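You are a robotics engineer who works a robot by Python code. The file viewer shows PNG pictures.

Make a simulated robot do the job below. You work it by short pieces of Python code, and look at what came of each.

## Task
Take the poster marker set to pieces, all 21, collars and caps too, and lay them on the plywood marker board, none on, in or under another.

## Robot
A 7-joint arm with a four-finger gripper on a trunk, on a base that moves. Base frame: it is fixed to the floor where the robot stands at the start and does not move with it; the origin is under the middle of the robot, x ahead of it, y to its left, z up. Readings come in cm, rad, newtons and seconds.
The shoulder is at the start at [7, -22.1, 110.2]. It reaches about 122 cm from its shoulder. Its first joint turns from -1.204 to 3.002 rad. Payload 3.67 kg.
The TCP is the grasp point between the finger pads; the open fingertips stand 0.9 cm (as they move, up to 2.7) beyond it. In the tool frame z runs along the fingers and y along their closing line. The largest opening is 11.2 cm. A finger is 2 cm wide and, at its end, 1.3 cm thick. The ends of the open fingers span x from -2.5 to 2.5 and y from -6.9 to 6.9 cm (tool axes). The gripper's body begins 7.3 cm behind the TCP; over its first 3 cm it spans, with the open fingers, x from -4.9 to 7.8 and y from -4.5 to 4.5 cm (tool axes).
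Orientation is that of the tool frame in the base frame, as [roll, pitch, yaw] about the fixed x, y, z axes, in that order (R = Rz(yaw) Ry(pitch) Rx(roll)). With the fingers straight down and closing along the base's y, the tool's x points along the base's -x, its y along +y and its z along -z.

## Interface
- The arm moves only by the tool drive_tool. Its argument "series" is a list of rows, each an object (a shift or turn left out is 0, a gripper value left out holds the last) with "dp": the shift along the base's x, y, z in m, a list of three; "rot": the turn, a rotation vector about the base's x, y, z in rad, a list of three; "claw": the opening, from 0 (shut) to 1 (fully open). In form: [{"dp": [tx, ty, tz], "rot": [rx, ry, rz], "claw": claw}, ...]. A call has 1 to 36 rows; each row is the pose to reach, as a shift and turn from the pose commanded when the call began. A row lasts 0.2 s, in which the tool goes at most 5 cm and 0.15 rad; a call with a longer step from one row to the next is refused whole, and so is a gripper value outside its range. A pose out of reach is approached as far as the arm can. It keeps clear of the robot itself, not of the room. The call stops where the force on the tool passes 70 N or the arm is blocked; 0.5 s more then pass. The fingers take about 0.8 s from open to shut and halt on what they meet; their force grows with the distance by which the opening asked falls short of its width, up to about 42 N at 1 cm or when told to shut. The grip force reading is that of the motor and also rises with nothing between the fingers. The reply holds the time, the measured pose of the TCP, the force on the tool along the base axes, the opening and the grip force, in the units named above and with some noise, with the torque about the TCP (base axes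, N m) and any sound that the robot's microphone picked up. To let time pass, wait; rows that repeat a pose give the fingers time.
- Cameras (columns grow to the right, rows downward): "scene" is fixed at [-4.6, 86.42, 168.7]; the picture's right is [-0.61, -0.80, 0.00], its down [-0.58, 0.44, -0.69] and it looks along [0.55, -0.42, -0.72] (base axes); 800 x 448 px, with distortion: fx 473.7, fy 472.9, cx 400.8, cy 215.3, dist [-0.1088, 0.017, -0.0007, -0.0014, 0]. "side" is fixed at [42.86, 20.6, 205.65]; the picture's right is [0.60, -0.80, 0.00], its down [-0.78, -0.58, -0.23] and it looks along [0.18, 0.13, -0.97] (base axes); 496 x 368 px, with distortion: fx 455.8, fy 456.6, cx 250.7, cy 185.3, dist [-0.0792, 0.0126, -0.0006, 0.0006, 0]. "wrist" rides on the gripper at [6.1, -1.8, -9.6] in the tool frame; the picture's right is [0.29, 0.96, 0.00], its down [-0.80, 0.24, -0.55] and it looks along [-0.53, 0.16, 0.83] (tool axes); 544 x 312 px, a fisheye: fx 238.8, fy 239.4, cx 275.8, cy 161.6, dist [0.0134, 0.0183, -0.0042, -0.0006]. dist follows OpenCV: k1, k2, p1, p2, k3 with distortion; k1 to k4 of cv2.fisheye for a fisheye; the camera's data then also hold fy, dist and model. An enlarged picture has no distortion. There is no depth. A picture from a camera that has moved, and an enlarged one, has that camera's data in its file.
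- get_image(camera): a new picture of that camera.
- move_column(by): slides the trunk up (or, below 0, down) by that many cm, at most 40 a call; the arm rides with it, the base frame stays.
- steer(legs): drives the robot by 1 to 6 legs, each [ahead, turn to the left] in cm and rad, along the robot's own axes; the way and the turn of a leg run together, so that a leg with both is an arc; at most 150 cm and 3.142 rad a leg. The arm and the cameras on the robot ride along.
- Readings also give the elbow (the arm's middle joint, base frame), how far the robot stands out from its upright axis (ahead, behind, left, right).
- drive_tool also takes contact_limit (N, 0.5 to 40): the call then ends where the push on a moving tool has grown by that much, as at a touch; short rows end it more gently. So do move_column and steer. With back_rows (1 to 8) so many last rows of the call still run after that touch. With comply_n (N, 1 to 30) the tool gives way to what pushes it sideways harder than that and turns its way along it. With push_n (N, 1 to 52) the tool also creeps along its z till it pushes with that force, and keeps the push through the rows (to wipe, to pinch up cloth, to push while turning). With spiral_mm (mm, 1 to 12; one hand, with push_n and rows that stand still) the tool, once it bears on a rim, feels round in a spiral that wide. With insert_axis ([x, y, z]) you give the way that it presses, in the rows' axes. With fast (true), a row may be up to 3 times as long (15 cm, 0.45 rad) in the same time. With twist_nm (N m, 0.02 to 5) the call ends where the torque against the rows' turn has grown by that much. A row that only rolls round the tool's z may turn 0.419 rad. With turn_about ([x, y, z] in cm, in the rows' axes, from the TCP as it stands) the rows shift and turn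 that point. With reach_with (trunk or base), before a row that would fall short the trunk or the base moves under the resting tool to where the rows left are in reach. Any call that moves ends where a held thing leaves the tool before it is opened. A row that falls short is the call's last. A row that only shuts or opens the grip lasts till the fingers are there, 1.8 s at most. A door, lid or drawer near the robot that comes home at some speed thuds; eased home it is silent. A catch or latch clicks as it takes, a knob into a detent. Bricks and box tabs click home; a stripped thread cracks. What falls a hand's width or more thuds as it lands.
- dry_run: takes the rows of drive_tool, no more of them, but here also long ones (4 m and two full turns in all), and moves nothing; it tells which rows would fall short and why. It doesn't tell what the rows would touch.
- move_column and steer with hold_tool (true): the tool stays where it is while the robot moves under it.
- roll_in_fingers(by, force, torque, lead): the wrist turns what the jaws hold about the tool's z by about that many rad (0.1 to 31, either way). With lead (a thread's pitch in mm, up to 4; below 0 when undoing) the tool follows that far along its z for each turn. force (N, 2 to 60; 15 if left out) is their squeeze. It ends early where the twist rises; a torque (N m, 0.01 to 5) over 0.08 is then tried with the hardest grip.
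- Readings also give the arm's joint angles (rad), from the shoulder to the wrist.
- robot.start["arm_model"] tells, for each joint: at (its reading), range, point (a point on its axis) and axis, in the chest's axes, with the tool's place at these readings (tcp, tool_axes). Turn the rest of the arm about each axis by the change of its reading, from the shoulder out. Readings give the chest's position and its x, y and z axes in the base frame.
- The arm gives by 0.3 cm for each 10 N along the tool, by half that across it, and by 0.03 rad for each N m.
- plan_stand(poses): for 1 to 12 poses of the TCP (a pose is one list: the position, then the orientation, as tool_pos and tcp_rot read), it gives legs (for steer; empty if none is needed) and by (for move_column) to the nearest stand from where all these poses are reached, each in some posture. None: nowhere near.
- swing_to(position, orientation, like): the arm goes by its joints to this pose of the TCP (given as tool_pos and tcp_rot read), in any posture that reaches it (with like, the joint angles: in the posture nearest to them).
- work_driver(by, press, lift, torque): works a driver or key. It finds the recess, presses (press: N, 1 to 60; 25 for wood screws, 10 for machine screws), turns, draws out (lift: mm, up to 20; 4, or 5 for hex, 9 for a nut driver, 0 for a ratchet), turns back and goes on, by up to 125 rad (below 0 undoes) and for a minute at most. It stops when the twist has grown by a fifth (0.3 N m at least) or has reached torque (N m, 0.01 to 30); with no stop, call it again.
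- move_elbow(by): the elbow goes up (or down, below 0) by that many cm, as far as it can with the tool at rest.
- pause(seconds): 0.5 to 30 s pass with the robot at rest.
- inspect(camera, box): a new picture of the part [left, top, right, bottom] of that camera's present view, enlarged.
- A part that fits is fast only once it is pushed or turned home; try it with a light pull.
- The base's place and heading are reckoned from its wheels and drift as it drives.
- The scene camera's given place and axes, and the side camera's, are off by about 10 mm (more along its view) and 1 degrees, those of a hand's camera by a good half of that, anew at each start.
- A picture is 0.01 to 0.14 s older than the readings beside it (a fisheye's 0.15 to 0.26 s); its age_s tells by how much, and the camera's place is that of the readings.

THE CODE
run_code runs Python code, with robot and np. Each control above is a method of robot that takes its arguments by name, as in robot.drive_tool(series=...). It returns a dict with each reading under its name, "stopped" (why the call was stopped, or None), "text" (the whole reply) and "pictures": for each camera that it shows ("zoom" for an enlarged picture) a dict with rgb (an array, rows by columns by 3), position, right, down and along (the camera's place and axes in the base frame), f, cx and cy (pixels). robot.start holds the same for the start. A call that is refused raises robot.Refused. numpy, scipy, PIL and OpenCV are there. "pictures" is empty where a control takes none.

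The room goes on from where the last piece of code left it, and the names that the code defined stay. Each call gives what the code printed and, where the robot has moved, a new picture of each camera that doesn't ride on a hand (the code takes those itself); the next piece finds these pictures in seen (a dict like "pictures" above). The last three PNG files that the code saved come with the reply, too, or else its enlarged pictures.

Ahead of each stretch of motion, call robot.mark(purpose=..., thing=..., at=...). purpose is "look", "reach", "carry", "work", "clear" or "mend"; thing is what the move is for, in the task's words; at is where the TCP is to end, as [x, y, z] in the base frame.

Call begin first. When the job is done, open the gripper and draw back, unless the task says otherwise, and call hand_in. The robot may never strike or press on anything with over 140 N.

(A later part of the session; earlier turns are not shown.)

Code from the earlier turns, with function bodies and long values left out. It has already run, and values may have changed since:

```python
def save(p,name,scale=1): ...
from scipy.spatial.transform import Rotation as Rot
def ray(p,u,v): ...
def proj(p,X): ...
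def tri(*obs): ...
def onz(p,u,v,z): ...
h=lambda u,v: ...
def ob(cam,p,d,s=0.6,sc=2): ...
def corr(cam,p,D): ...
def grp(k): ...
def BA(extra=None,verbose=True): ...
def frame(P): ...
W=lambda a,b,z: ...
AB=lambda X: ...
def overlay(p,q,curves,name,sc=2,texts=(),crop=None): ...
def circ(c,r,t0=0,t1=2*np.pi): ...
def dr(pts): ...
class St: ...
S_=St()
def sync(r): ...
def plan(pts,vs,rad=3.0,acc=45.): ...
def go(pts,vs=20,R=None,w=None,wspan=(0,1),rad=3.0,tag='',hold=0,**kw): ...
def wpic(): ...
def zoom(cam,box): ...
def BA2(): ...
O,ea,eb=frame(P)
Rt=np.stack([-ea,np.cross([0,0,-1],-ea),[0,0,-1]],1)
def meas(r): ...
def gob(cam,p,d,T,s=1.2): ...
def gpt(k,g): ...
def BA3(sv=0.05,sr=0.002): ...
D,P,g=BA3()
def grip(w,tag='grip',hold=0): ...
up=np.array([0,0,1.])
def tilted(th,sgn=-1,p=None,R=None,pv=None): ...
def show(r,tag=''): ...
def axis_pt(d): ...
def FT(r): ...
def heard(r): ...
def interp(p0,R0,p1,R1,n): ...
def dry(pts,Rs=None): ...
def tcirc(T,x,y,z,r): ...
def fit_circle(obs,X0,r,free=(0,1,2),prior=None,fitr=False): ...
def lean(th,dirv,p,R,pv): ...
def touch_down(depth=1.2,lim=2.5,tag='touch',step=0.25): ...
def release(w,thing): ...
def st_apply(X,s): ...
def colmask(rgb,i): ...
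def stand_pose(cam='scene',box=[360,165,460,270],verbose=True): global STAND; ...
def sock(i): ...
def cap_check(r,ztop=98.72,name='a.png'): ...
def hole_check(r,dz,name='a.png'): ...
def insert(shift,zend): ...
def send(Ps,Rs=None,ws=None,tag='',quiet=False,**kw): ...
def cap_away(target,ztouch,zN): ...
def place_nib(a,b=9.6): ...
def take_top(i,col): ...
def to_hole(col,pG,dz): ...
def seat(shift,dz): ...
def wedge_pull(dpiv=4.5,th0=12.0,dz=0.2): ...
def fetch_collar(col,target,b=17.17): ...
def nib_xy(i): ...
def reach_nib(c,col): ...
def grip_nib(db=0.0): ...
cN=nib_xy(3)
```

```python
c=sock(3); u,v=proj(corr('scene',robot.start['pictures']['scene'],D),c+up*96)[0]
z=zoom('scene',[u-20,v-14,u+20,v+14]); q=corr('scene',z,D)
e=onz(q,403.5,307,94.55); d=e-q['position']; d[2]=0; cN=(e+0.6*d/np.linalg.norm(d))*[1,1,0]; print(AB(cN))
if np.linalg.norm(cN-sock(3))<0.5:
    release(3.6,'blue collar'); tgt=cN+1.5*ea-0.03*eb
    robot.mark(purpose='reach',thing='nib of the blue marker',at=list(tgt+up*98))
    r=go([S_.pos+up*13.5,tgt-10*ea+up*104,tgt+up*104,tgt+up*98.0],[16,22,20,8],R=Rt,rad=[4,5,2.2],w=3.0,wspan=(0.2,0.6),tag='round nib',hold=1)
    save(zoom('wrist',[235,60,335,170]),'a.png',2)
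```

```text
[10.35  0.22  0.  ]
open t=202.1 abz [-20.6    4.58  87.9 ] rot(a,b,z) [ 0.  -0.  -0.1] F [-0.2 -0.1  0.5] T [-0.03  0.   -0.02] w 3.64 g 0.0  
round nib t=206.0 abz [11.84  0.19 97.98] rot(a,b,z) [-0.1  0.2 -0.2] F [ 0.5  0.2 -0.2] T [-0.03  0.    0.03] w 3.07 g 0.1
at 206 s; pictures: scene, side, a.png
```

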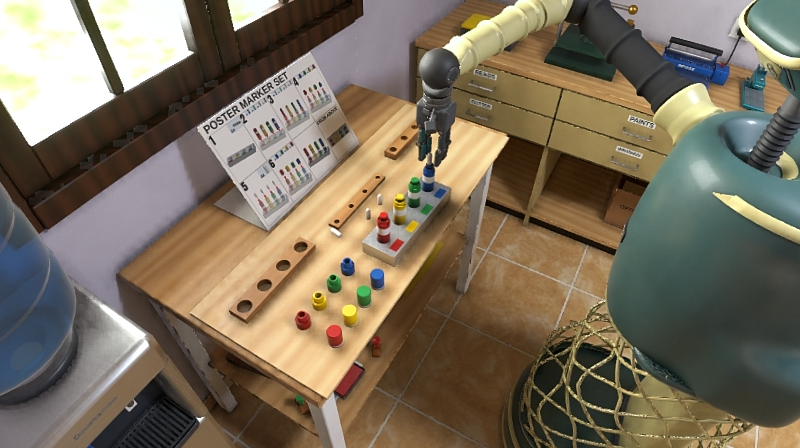

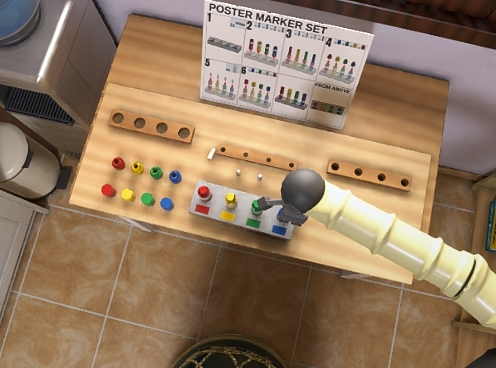

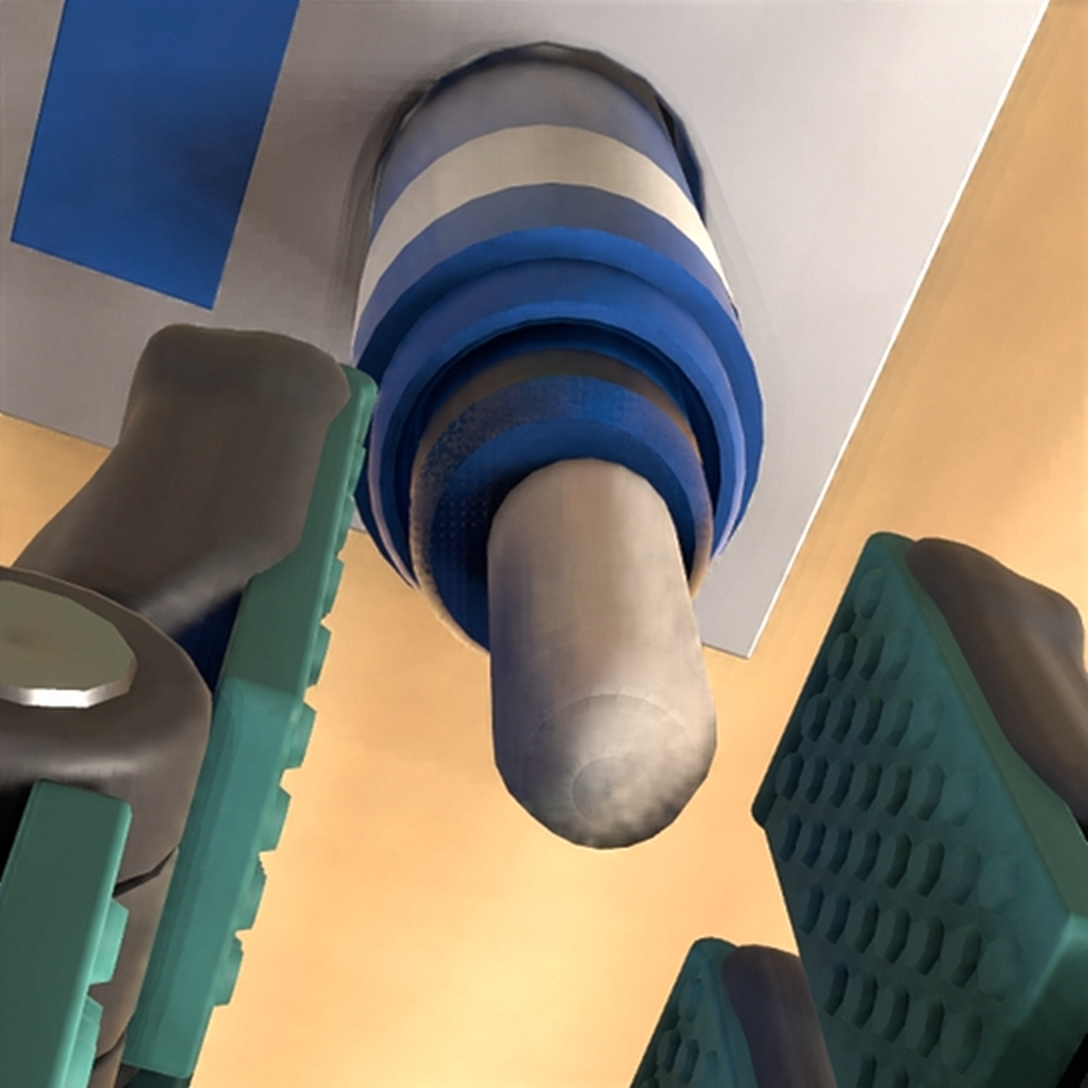

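```python
r=grip_nib(0.05)
if 1.0<r['gripper_width']<1.4: r=place_nib(8.0)
s=zoom('scene',[368,192,420,232]); q=corr('scene',s,D); c=sock(0); azc=np.arctan2(*(q['position']-c)[[1,0]])
overlay(s,q,[(circ(c+up*94.55,0.82),(0,255,255)),(circ(c+up*93.35,1.28,azc-1.57,azc+1.57),(0,255,0)),(circ(c+up*92.4,1.48,azc-1.57,azc+1.57),(255,255,0))],'b.png')
```

```text
grip nib t=207.3 abz [12.1   0.27 98.11] rot(a,b,z) [-0.1  0.2 -0.2] F [-0.1  0.6  0. ] T [-0.01 -0.01 -0.01] w 1.18 g 16.7  
carry nib t=209.9 abz [ 9.55  9.73 86.63] rot(a,b,z) [-0.1  0.2 -0.2] F [ 0.4 -0.5  0.7] T [0.02 0.   0.01] w 1.18 g 16.6  
touch t=211.3 abz [ 9.51  9.76 86.15] rot(a,b,z) [-0.   0.2 -0.2] F [ 0.3 -1.2  0.3] T [-0.04 -0.01 -0.03] w 1.18 g 16.9 STOP stopped in row 5: the force on the tool changed by as much as was aske
at 211 s; pictures: scene, side, b.png
```

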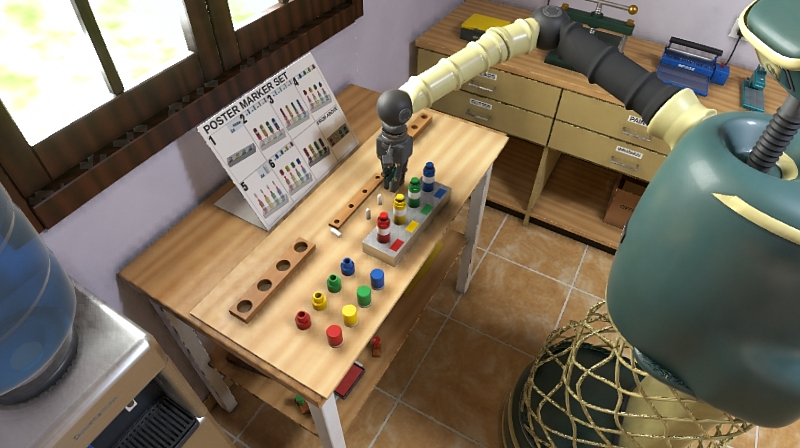

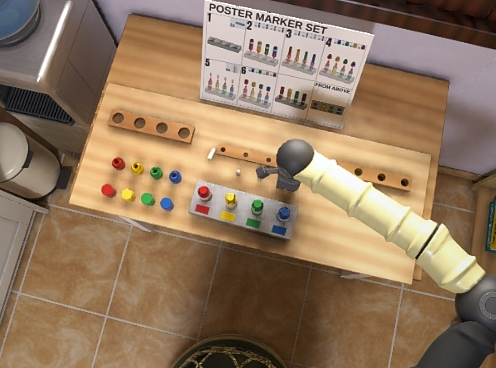

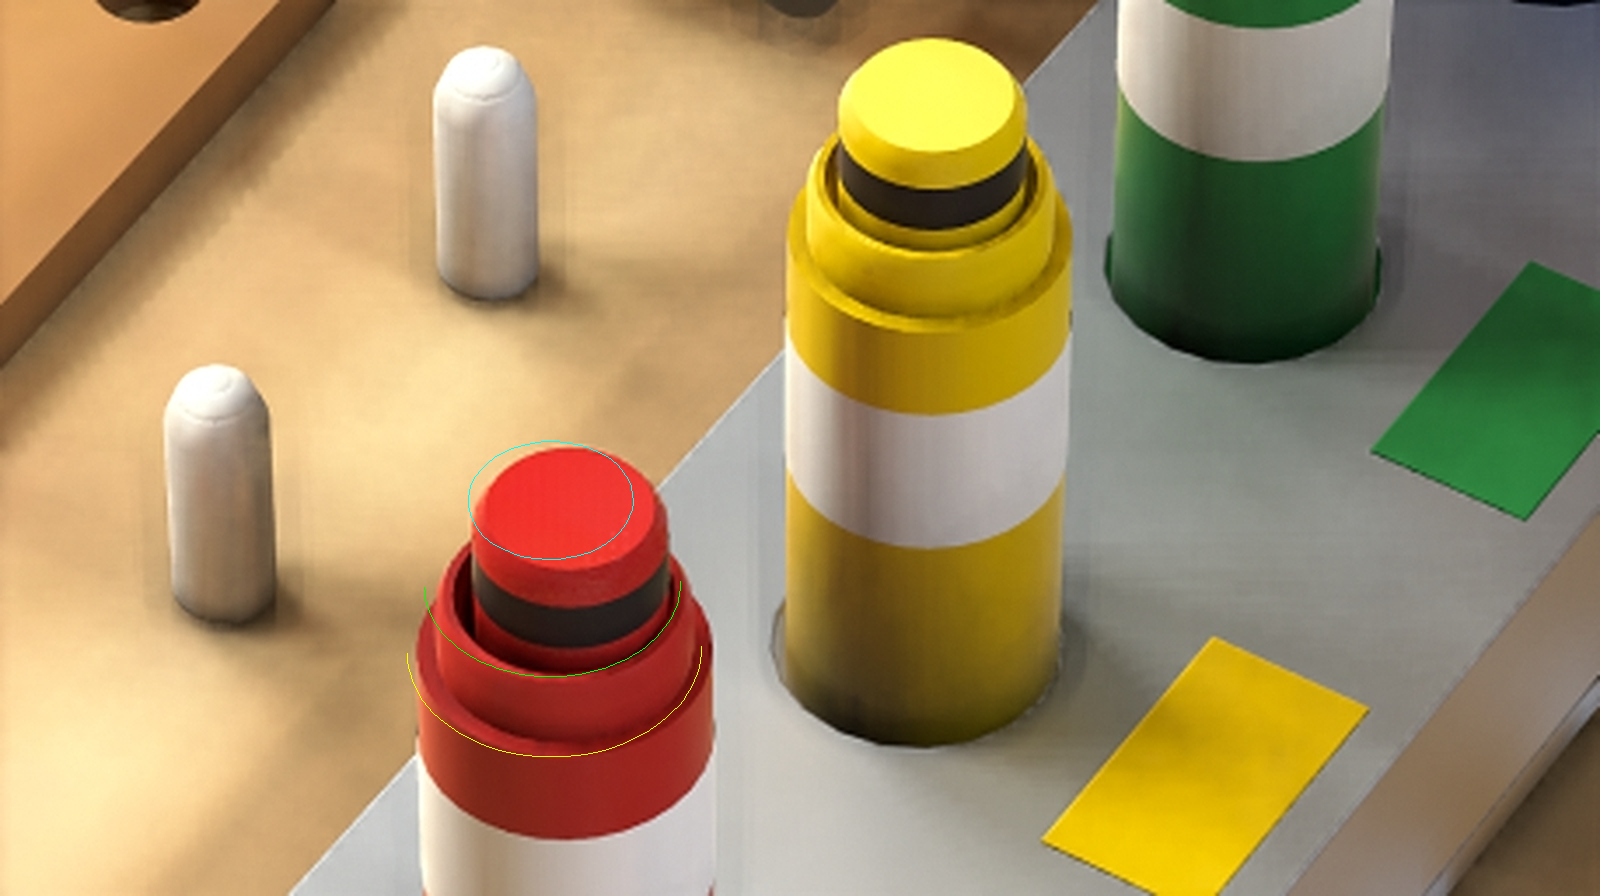

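```python
release(2.7,'nib')
c=sock(3)+0.05*ea-0.05*eb
robot.mark(purpose='reach',thing='blue cartridge',at=list(c+up*96.4))
p=S_.pos.copy()
r=go([p+up*4,np.r_[p[:2],100],c+up*100,c+up*96.4],[7,20,16,8],R=Rt,rad=[0,3.5,2.0],w=3.6,wspan=(0.25,0.6),tag='to cartridge')
r=grip(1.0,'grip cartridge')
save(zoom('wrist',[225,70,335,200]),'a.png',2)
save(zoom('scene',[400,145,455,195]),'b.png',2)
```

```text
open t=211.9 abz [ 9.54  9.67 86.17] rot(a,b,z) [-0.   0.2 -0.2] F [-0.1  0.   0.6] T [ 0.04  0.01 -0.01] w 2.69 g 0.0  
to cartridge t=214.6 abz [10.37  0.2  96.4 ] rot(a,b,z) [-0.1  0.1 -0.2] F [-1.3 -0.7  0.2] T [0.02 0.01 0.03] w 3.61 g 0.0  
grip cartridge t=215.4 abz [10.3   0.3  96.33] rot(a,b,z) [-0.   0.1 -0.2] F [-0.   0.1  0.3] T [-0.01 -0.03 -0.01] w 1.64 g 23.3
at 215 s; pictures: scene, side, a.png, b.png
```

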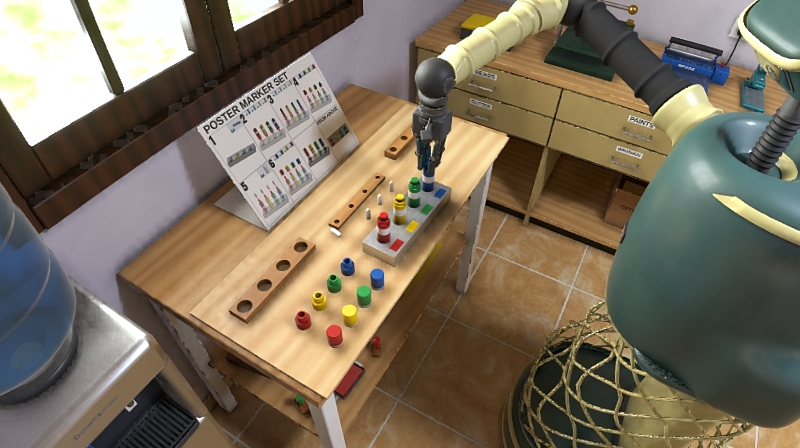

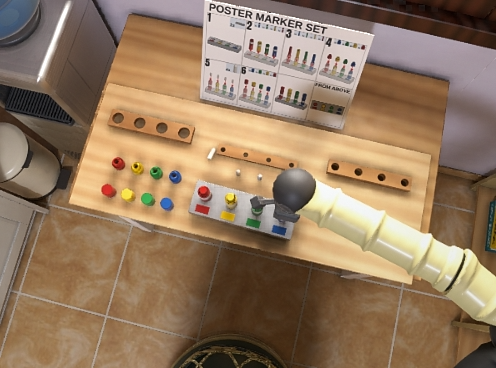

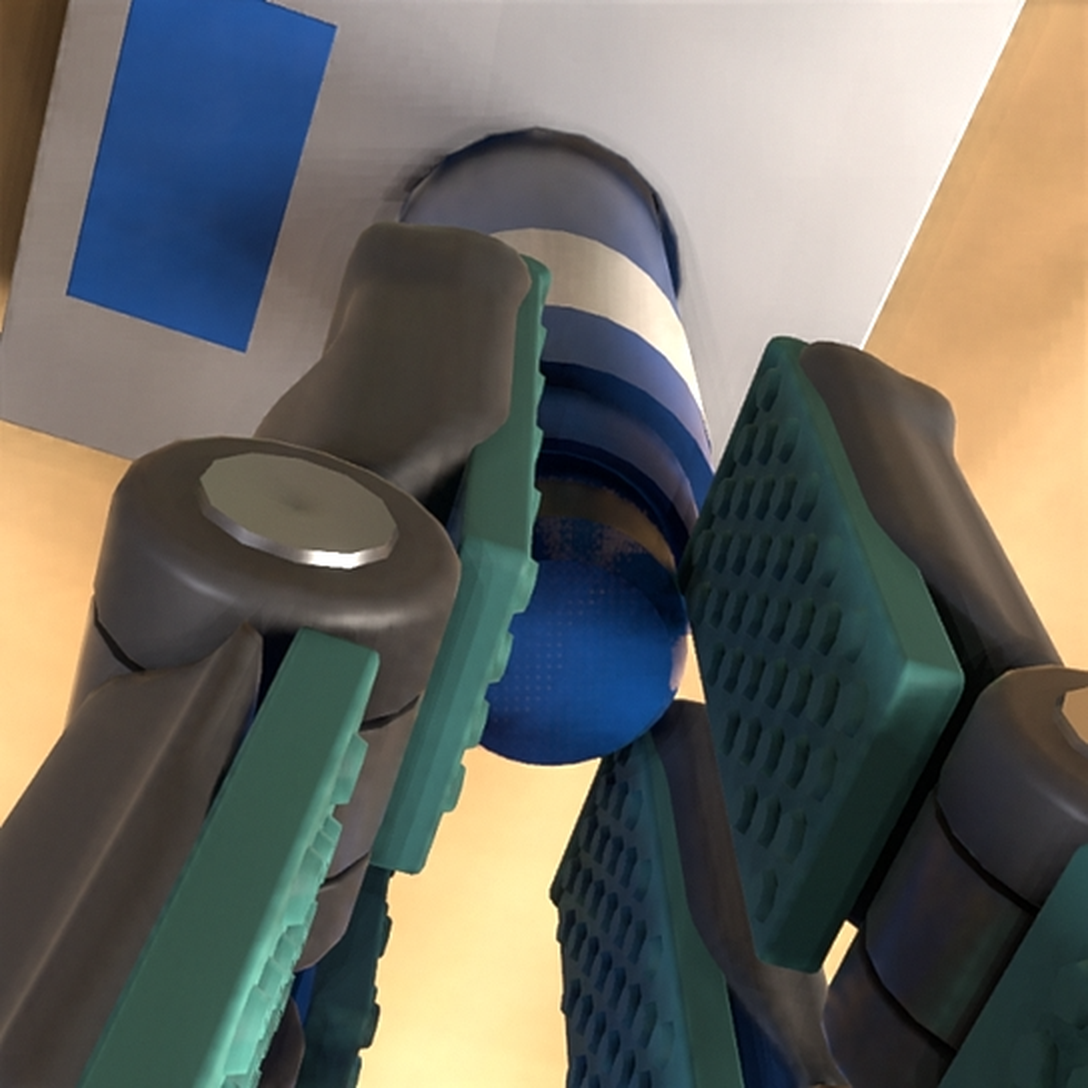

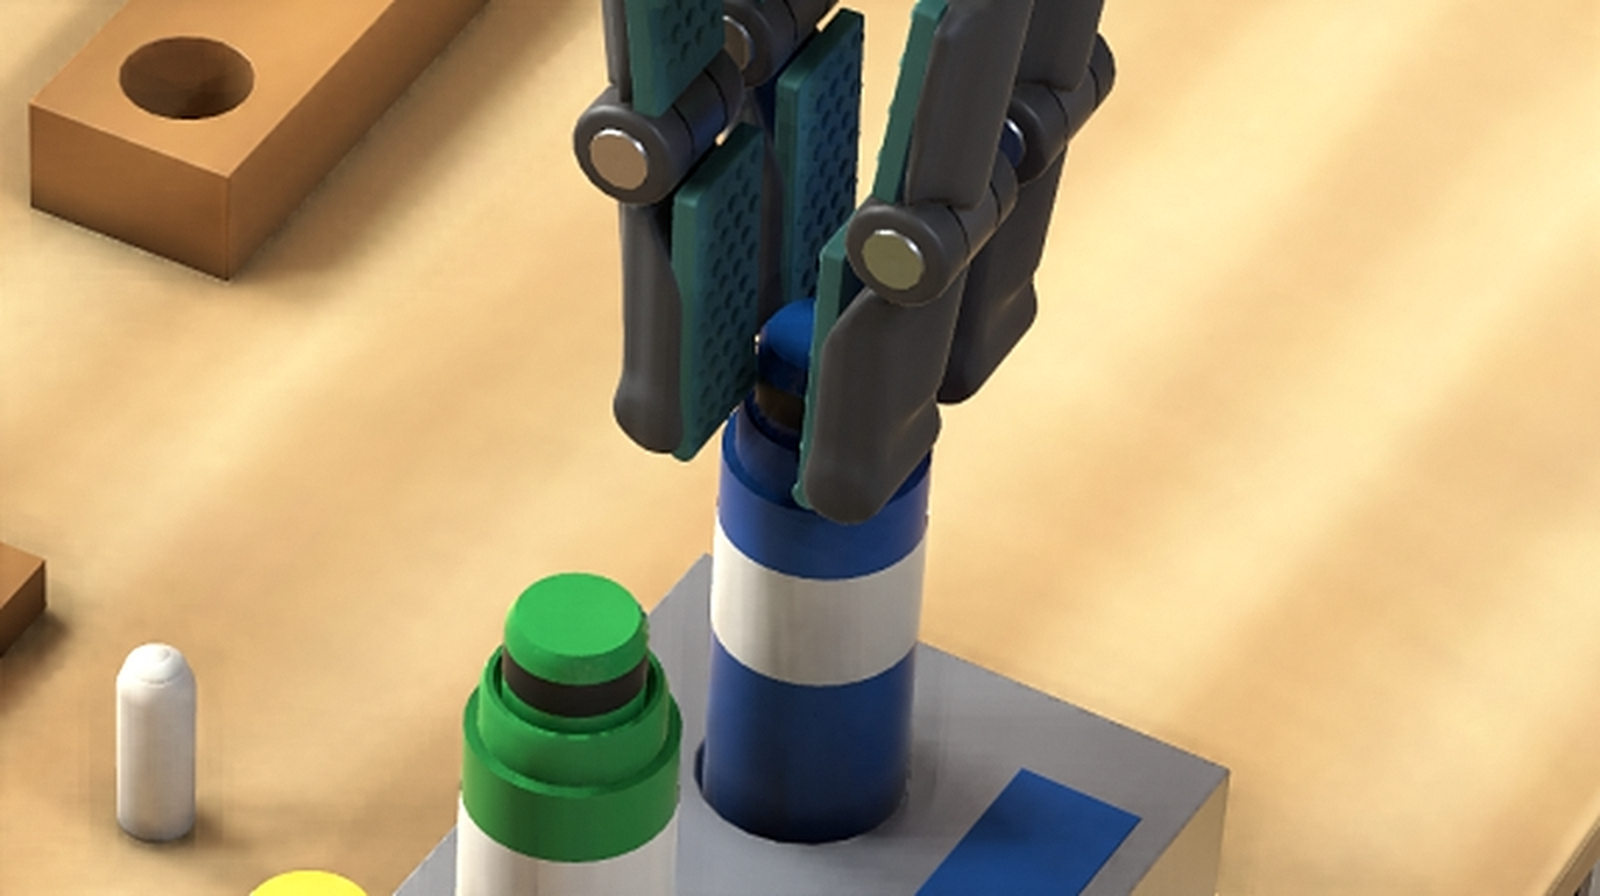

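```python
print(S_.pos, AB(S_.pos))
print(S_.last['text'])
```

```text
[63.03 25.38 96.4 ] [10.31  0.18 96.4 ]
time: 215.4
tool_pos: [63.13, 25.43, 96.33]
tcp_rot: [-3.141, -0.002, 1.976]
contact_force: [0.2, 0.6, 1.4]
mean force: [0.06, 0.04, 0.31]
wrist_torque: [-0.03, 0.0, -0.01]
gripper_width: 1.64
grip_force: 23.3
joint angles: [1.918, 0.565, 1.321, 1.89, 1.833, 1.426, -0.286]
elbow: [65.21, -22.16, 124.23]
joints allow a turn about the tool's z of: [4.014, -2.618]
trunk travel left (down, up): [-54.7, 29.3]
robot x, y, heading: [0.13, 0.25, 0.42]
stands out: [73.3, 28.0, 30.0, 55.5]
chest position: [-0.04, -0.04, 109.84]
chest axes: [[0.9129, 0.4081, -0.0002], [-0.4081, 0.9129, 0.0003], [0.0003, -0.0002, 1.0]]
at 215 s; pictures: none, as the robot has not moved
```

```python
p=robot.get_image(camera='scene')['pictures']['scene']; save(p,'a.png',2)
z=zoom('scene',[340,110,500,260]); save(z,'b.png')
p=robot.get_image(camera='side')['pictures']['side']; save(p,'c.png',2)
print(D if 'D' in globals() else None)
```

```text
{'scene': array([ 0.67, -0.17, -1.1 ,  0.01,  0.  , -0.02]), 'side': array([-0.69,  0.67,  0.98,  0.  ,  0.01,  0.  ]), 'wrist': array([-0.54, -0.39, -0.17,  0.  ,  0.  , -0.01])}
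at 215 s; pictures: a.png, b.png, c.png
```

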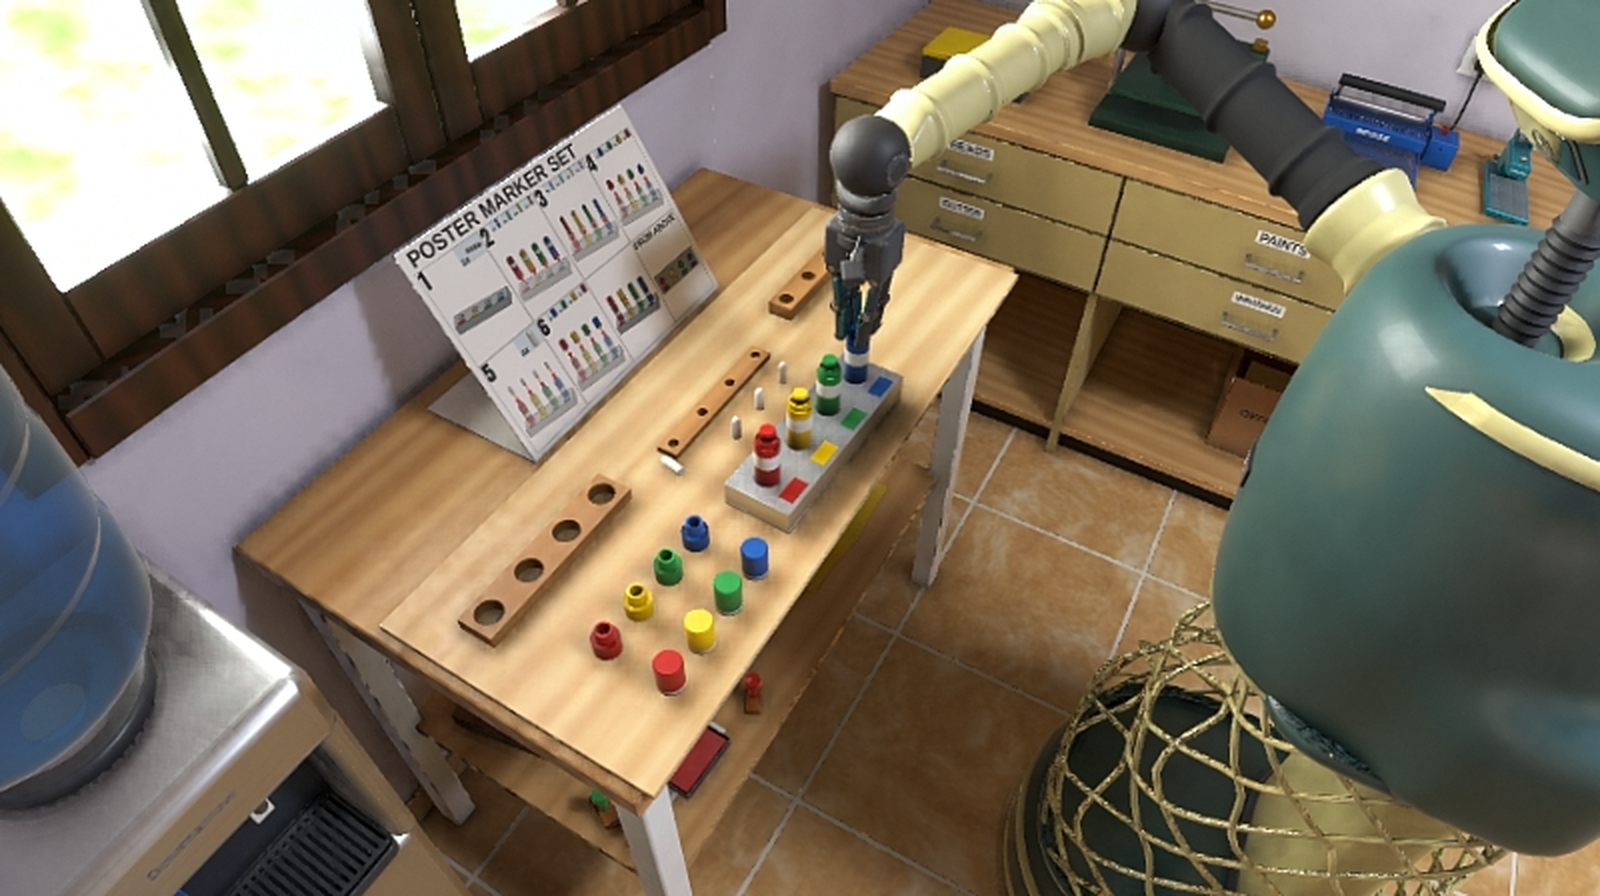

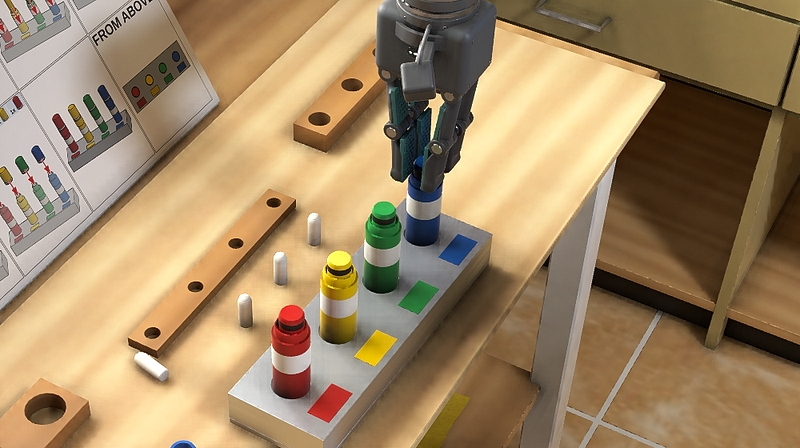

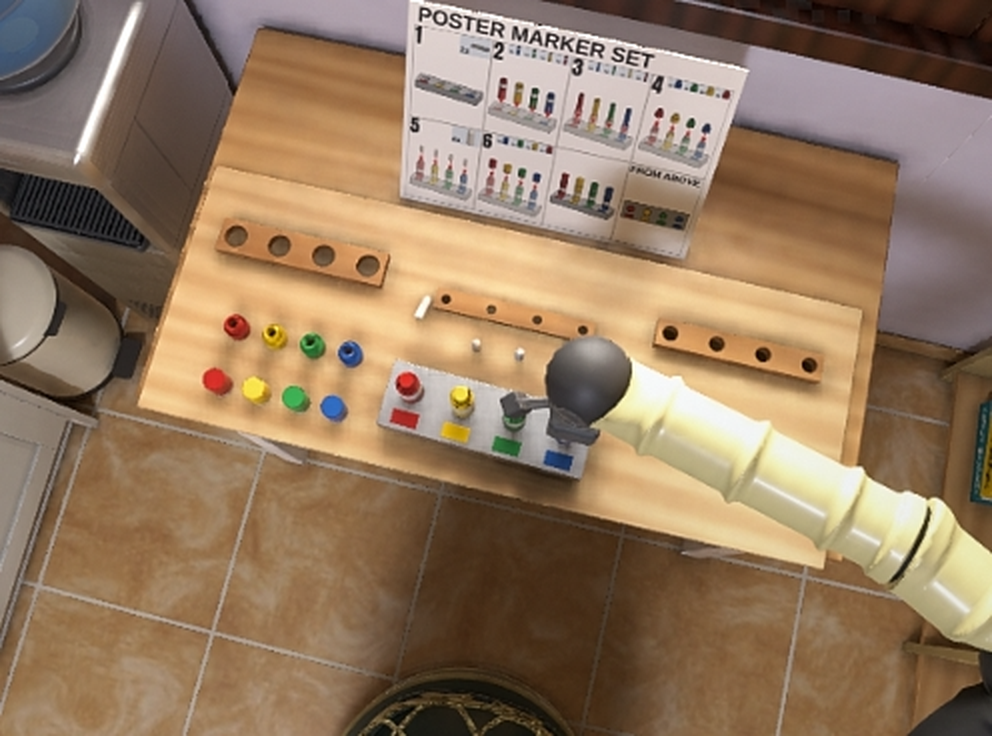

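```python
robot.mark(purpose='carry',thing='blue cartridge',at=[float(x) for x in W(38,10.5,95)])
r=go([S_.pos+up*2.0,S_.pos+up*11.5],[6,12],R=Rt,rad=0.5,tag='draw')
z=zoom('scene',[385,110,475,230]); save(z,'b.png')
p=robot.get_image(camera='wrist')['pictures']['wrist']; save(p,'c.png',2)
```

```text
draw t=217.2 abz [ 10.32   0.22 107.9 ] rot(a,b,z) [-0.1  0.1 -0.1] F [0.5 0.6 0.2] T [0.   0.01 0.02] w 1.64 g 23.3
at 217 s; pictures: scene, side, b.png, c.png
```

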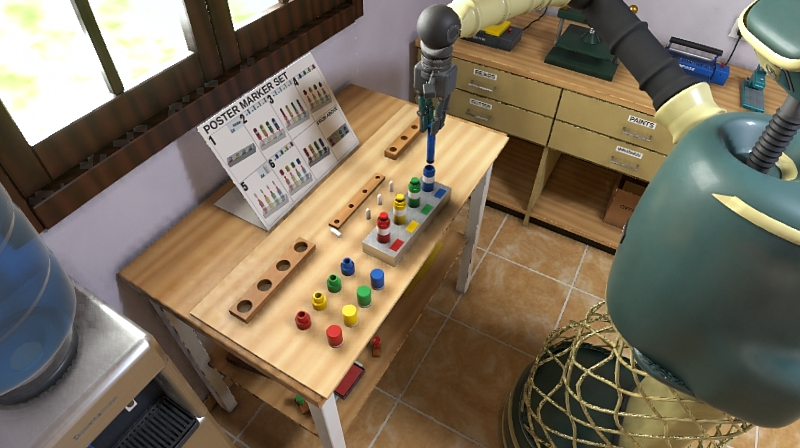

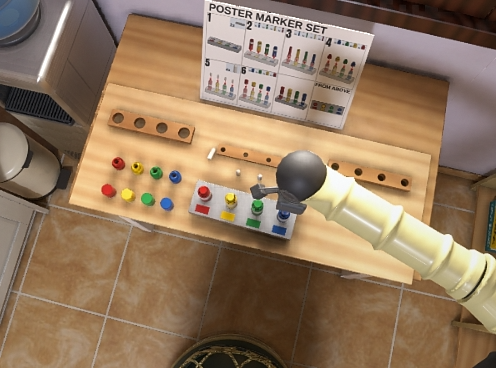

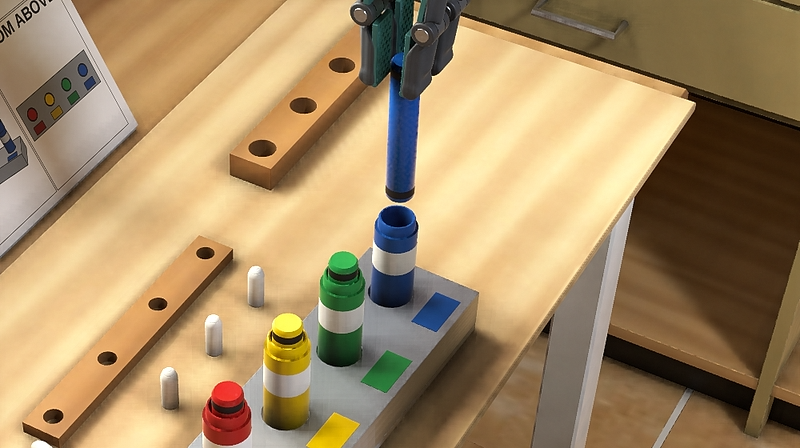

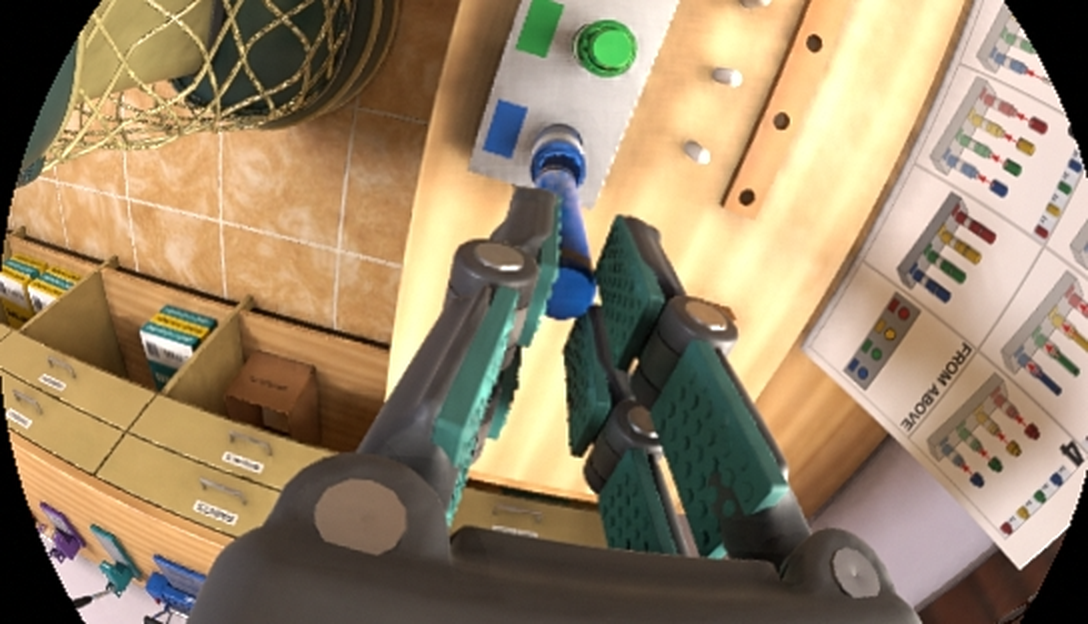

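```python
z=zoom('scene',[405,110,455,180]); q=corr('scene',z,D)
print(z['rgb'].shape)
c=AB(np.array(r['tool_pos']))
cur=[(circ(W(c[0],c[1],zz),0.95),col) for zz,col in [(106,'red'),(95.5,'red'),(94.5,'yellow')]]+[(circ(W(10.26,0.23,93.35),1.25),'white')]
overlay(z,q,cur,'a.png',2)
z2=zoom('scene',[418,150,444,176]); save(z2,'b.png',2)
z3=zoom('wrist',[230,50,330,170]); save(z3,'c.png',2)
```

```text
(448, 800, 3)
at 217 s; pictures: a.png, b.png, c.png
```

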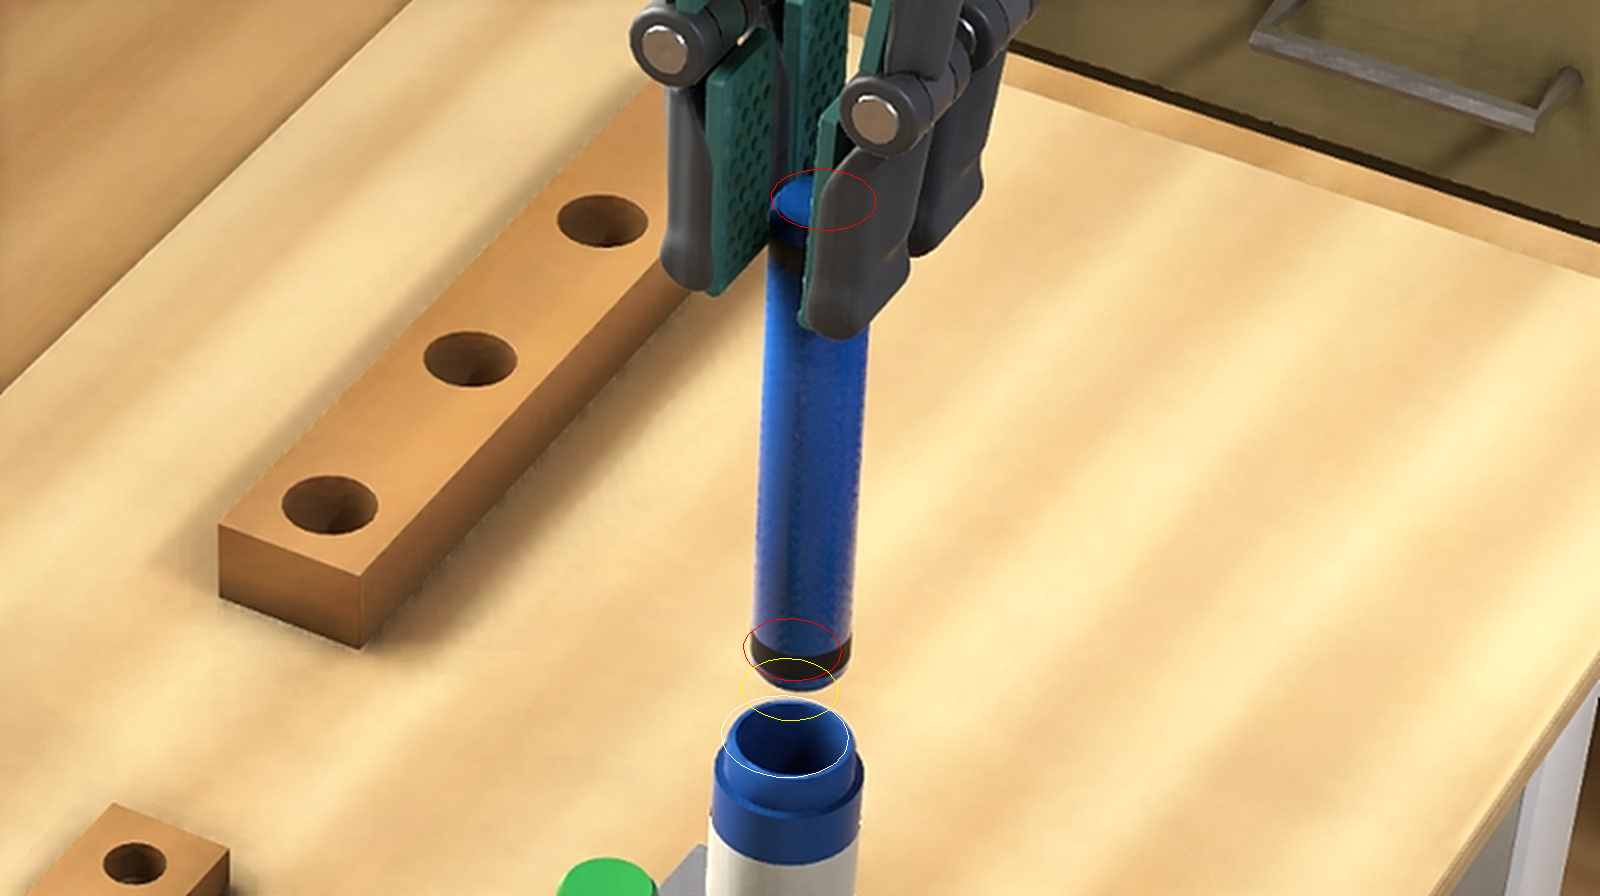

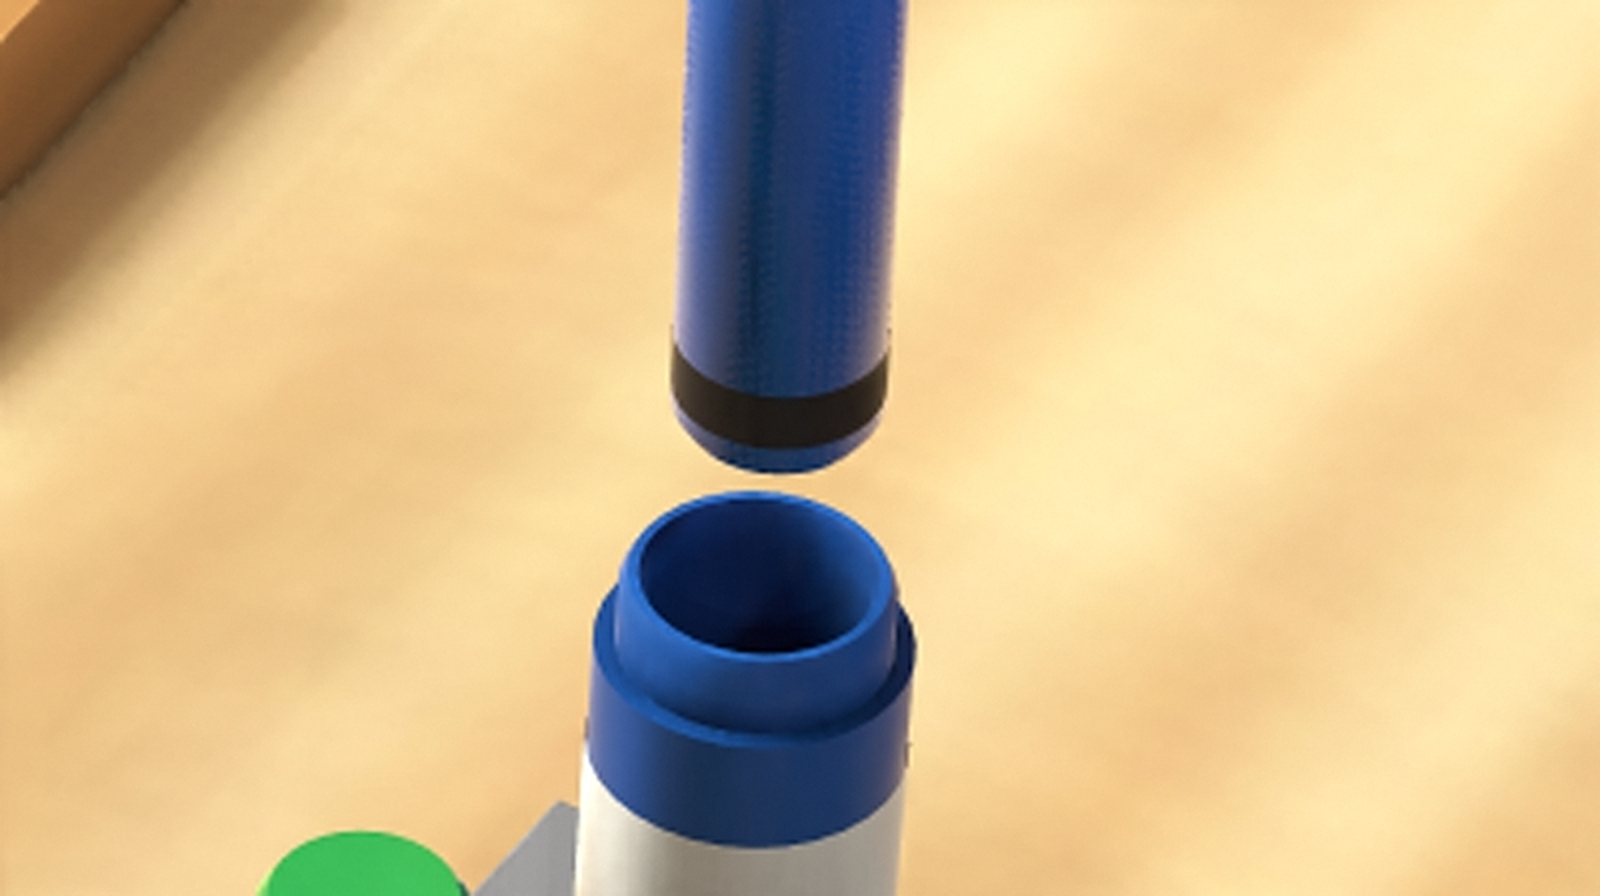

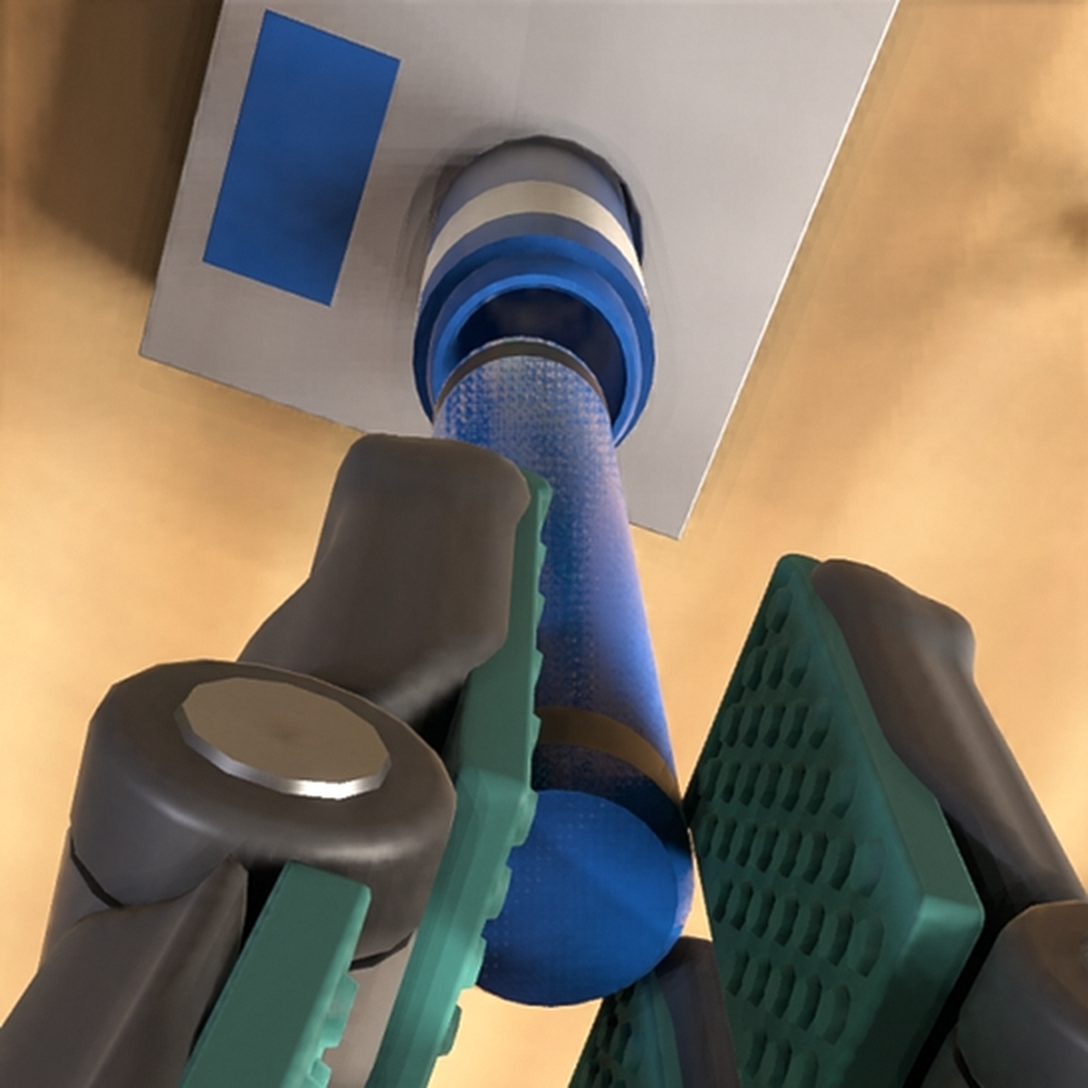

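```python
def blue_edges(z,rows,u0,u1):
    im=np.asarray(z['rgb']).astype(float); out=[]
    for v in rows:
        s=(im[v,u0:u1,2]-im[v,u0:u1,0]); m=s>-25
        idx=np.where(m)[0]
        out+= [(u0+idx[0]-.5,v),(u0+idx[-1]+.5,v)]
    return out
E=blue_edges(z,range(175,310,10),365,450); print(np.array(E).reshape(-1,4)[:,[0,2,1]])
qs=corr('scene',z,D); qw=corr('wrist',z3,D)
Ew=[(612/2,420/2),(630/2,520/2),(650/2,630/2),(670/2,740/2),(437/2,415/2),(475/2,985/2)]
def dist_axis(o,d,P0,P1):
    ax=(P1-P0)/np.linalg.norm(P1-P0); n=np.cross(d,ax); n/=np.linalg.norm(n); return abs((P0-o)@n)
from scipy.optimize import least_squares
def res(x):
    P0=W(x[0],x[1],106); P1=W(x[2],x[3],95.3)
    e=[dist_axis(*ray(qs,u,v),P0,P1)-x[4] for u,v in E]
    e+=[2*(dist_axis(*ray(qw,u,v),P0,P1)-0.95) for u,v in Ew[:5]]
    e+=[(x[0]-c[0])*1,(x[1]-c[1])*1]
    return e
s=least_squares(res,[c[0],c[1],c[0],c[1],0.95]); print(s.x,c,np.abs(s.fun).max())
x=s.x
cur=[(circ(W(x[0],x[1],106),0.95),'red'),(circ(W(x[2],x[3],95.5),0.95),'red'),(circ(W(c[0],c[1],95.5),0.95),'yellow'),(circ(W(10.26,0.23,93.35),1.25),'white')]
overlay(z3,qw,cur,'a.png',2)
```

```text
[[380.5 433.5 175. ]
 [380.5 432.5 185. ]
 [379.5 432.5 195. ]
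 [379.5 431.5 205. ]
 [379.5 431.5 215. ]
 [378.5 430.5 225. ]
 [378.5 429.5 235. ]
 [378.5 428.5 245. ]
 [377.5 428.5 255. ]
 [377.5 427.5 265. ]
 [377.5 426.5 275. ]
 [376.5 425.5 285. ]
 [376.5 425.5 295. ]
 [376.5 424.5 305. ]]
[10.39  0.18 10.01 -0.16  0.96] [ 10.32   0.22 107.9 ] 0.2937463276294181
at 217 s; pictures: a.png
```

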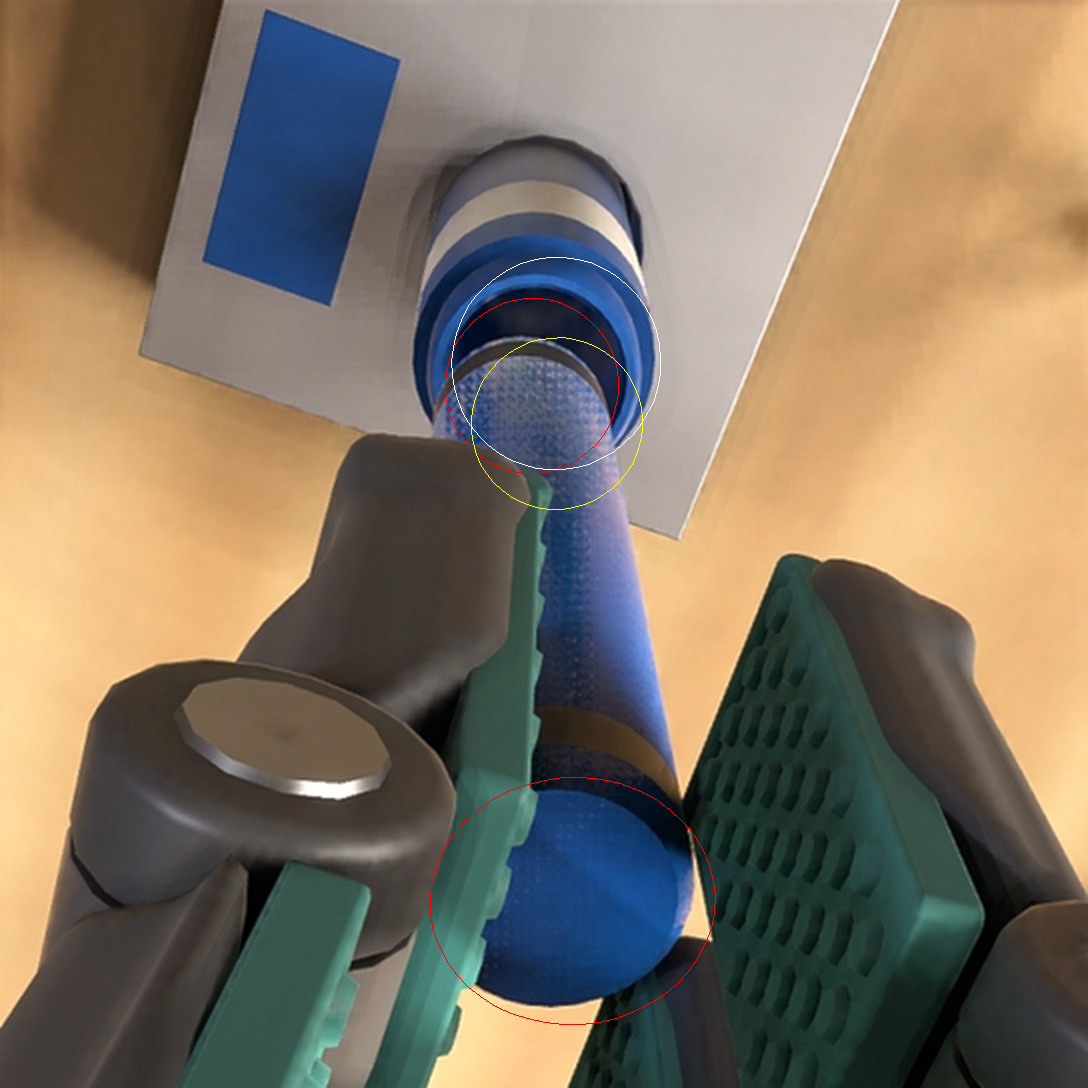

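```python
Rc=Rot.from_rotvec(ea*np.radians(1.0)).as_matrix()@Rt
robot.mark(purpose='carry',thing='blue cartridge',at=[float(x) for x in W(38,10.3,95.4)])
r=go([W(17,2.7,107.9),W(38,10.3,101),W(38,10.3,96.0)],[22,22,10],R=Rc,rad=[4,4],tag='carry')
r=touch_down(depth=1.3,lim=2.0,step=0.2); print(heard(r))
z=zoom('scene',[430,105,500,175]); q=corr('scene',z,D); c=AB(np.array(r['tool_pos']))
overlay(z,q,[(circ(W(c[0],c[1],c[2]-1.9),0.95),'red'),(circ(W(c[0],c[1],82.95),0.95),'red')],'a.png',2)
z3=zoom('wrist',[230,50,330,170]); save(z3,'c.png',2)
```

```text
carry t=220.4 abz [37.98 10.34 96.08] rot(a,b,z) [ 0.8 -0.1 -0.1] F [ 0.3  0.3 -0.4] T [-0.01  0.    0.01] w 1.64 g 22.8  
touch t=221.9 abz [37.8  10.37 95.27] rot(a,b,z) [ 0.7 -0.1 -0.1] F [-0.4  0.5 -0.1] T [-0.    0.02 -0.02] w 1.64 g 22.9 STOP stopped in row 5: the force on the tool changed by as much as was aske 
[]
at 222 s; pictures: scene, side, a.png, c.png
```

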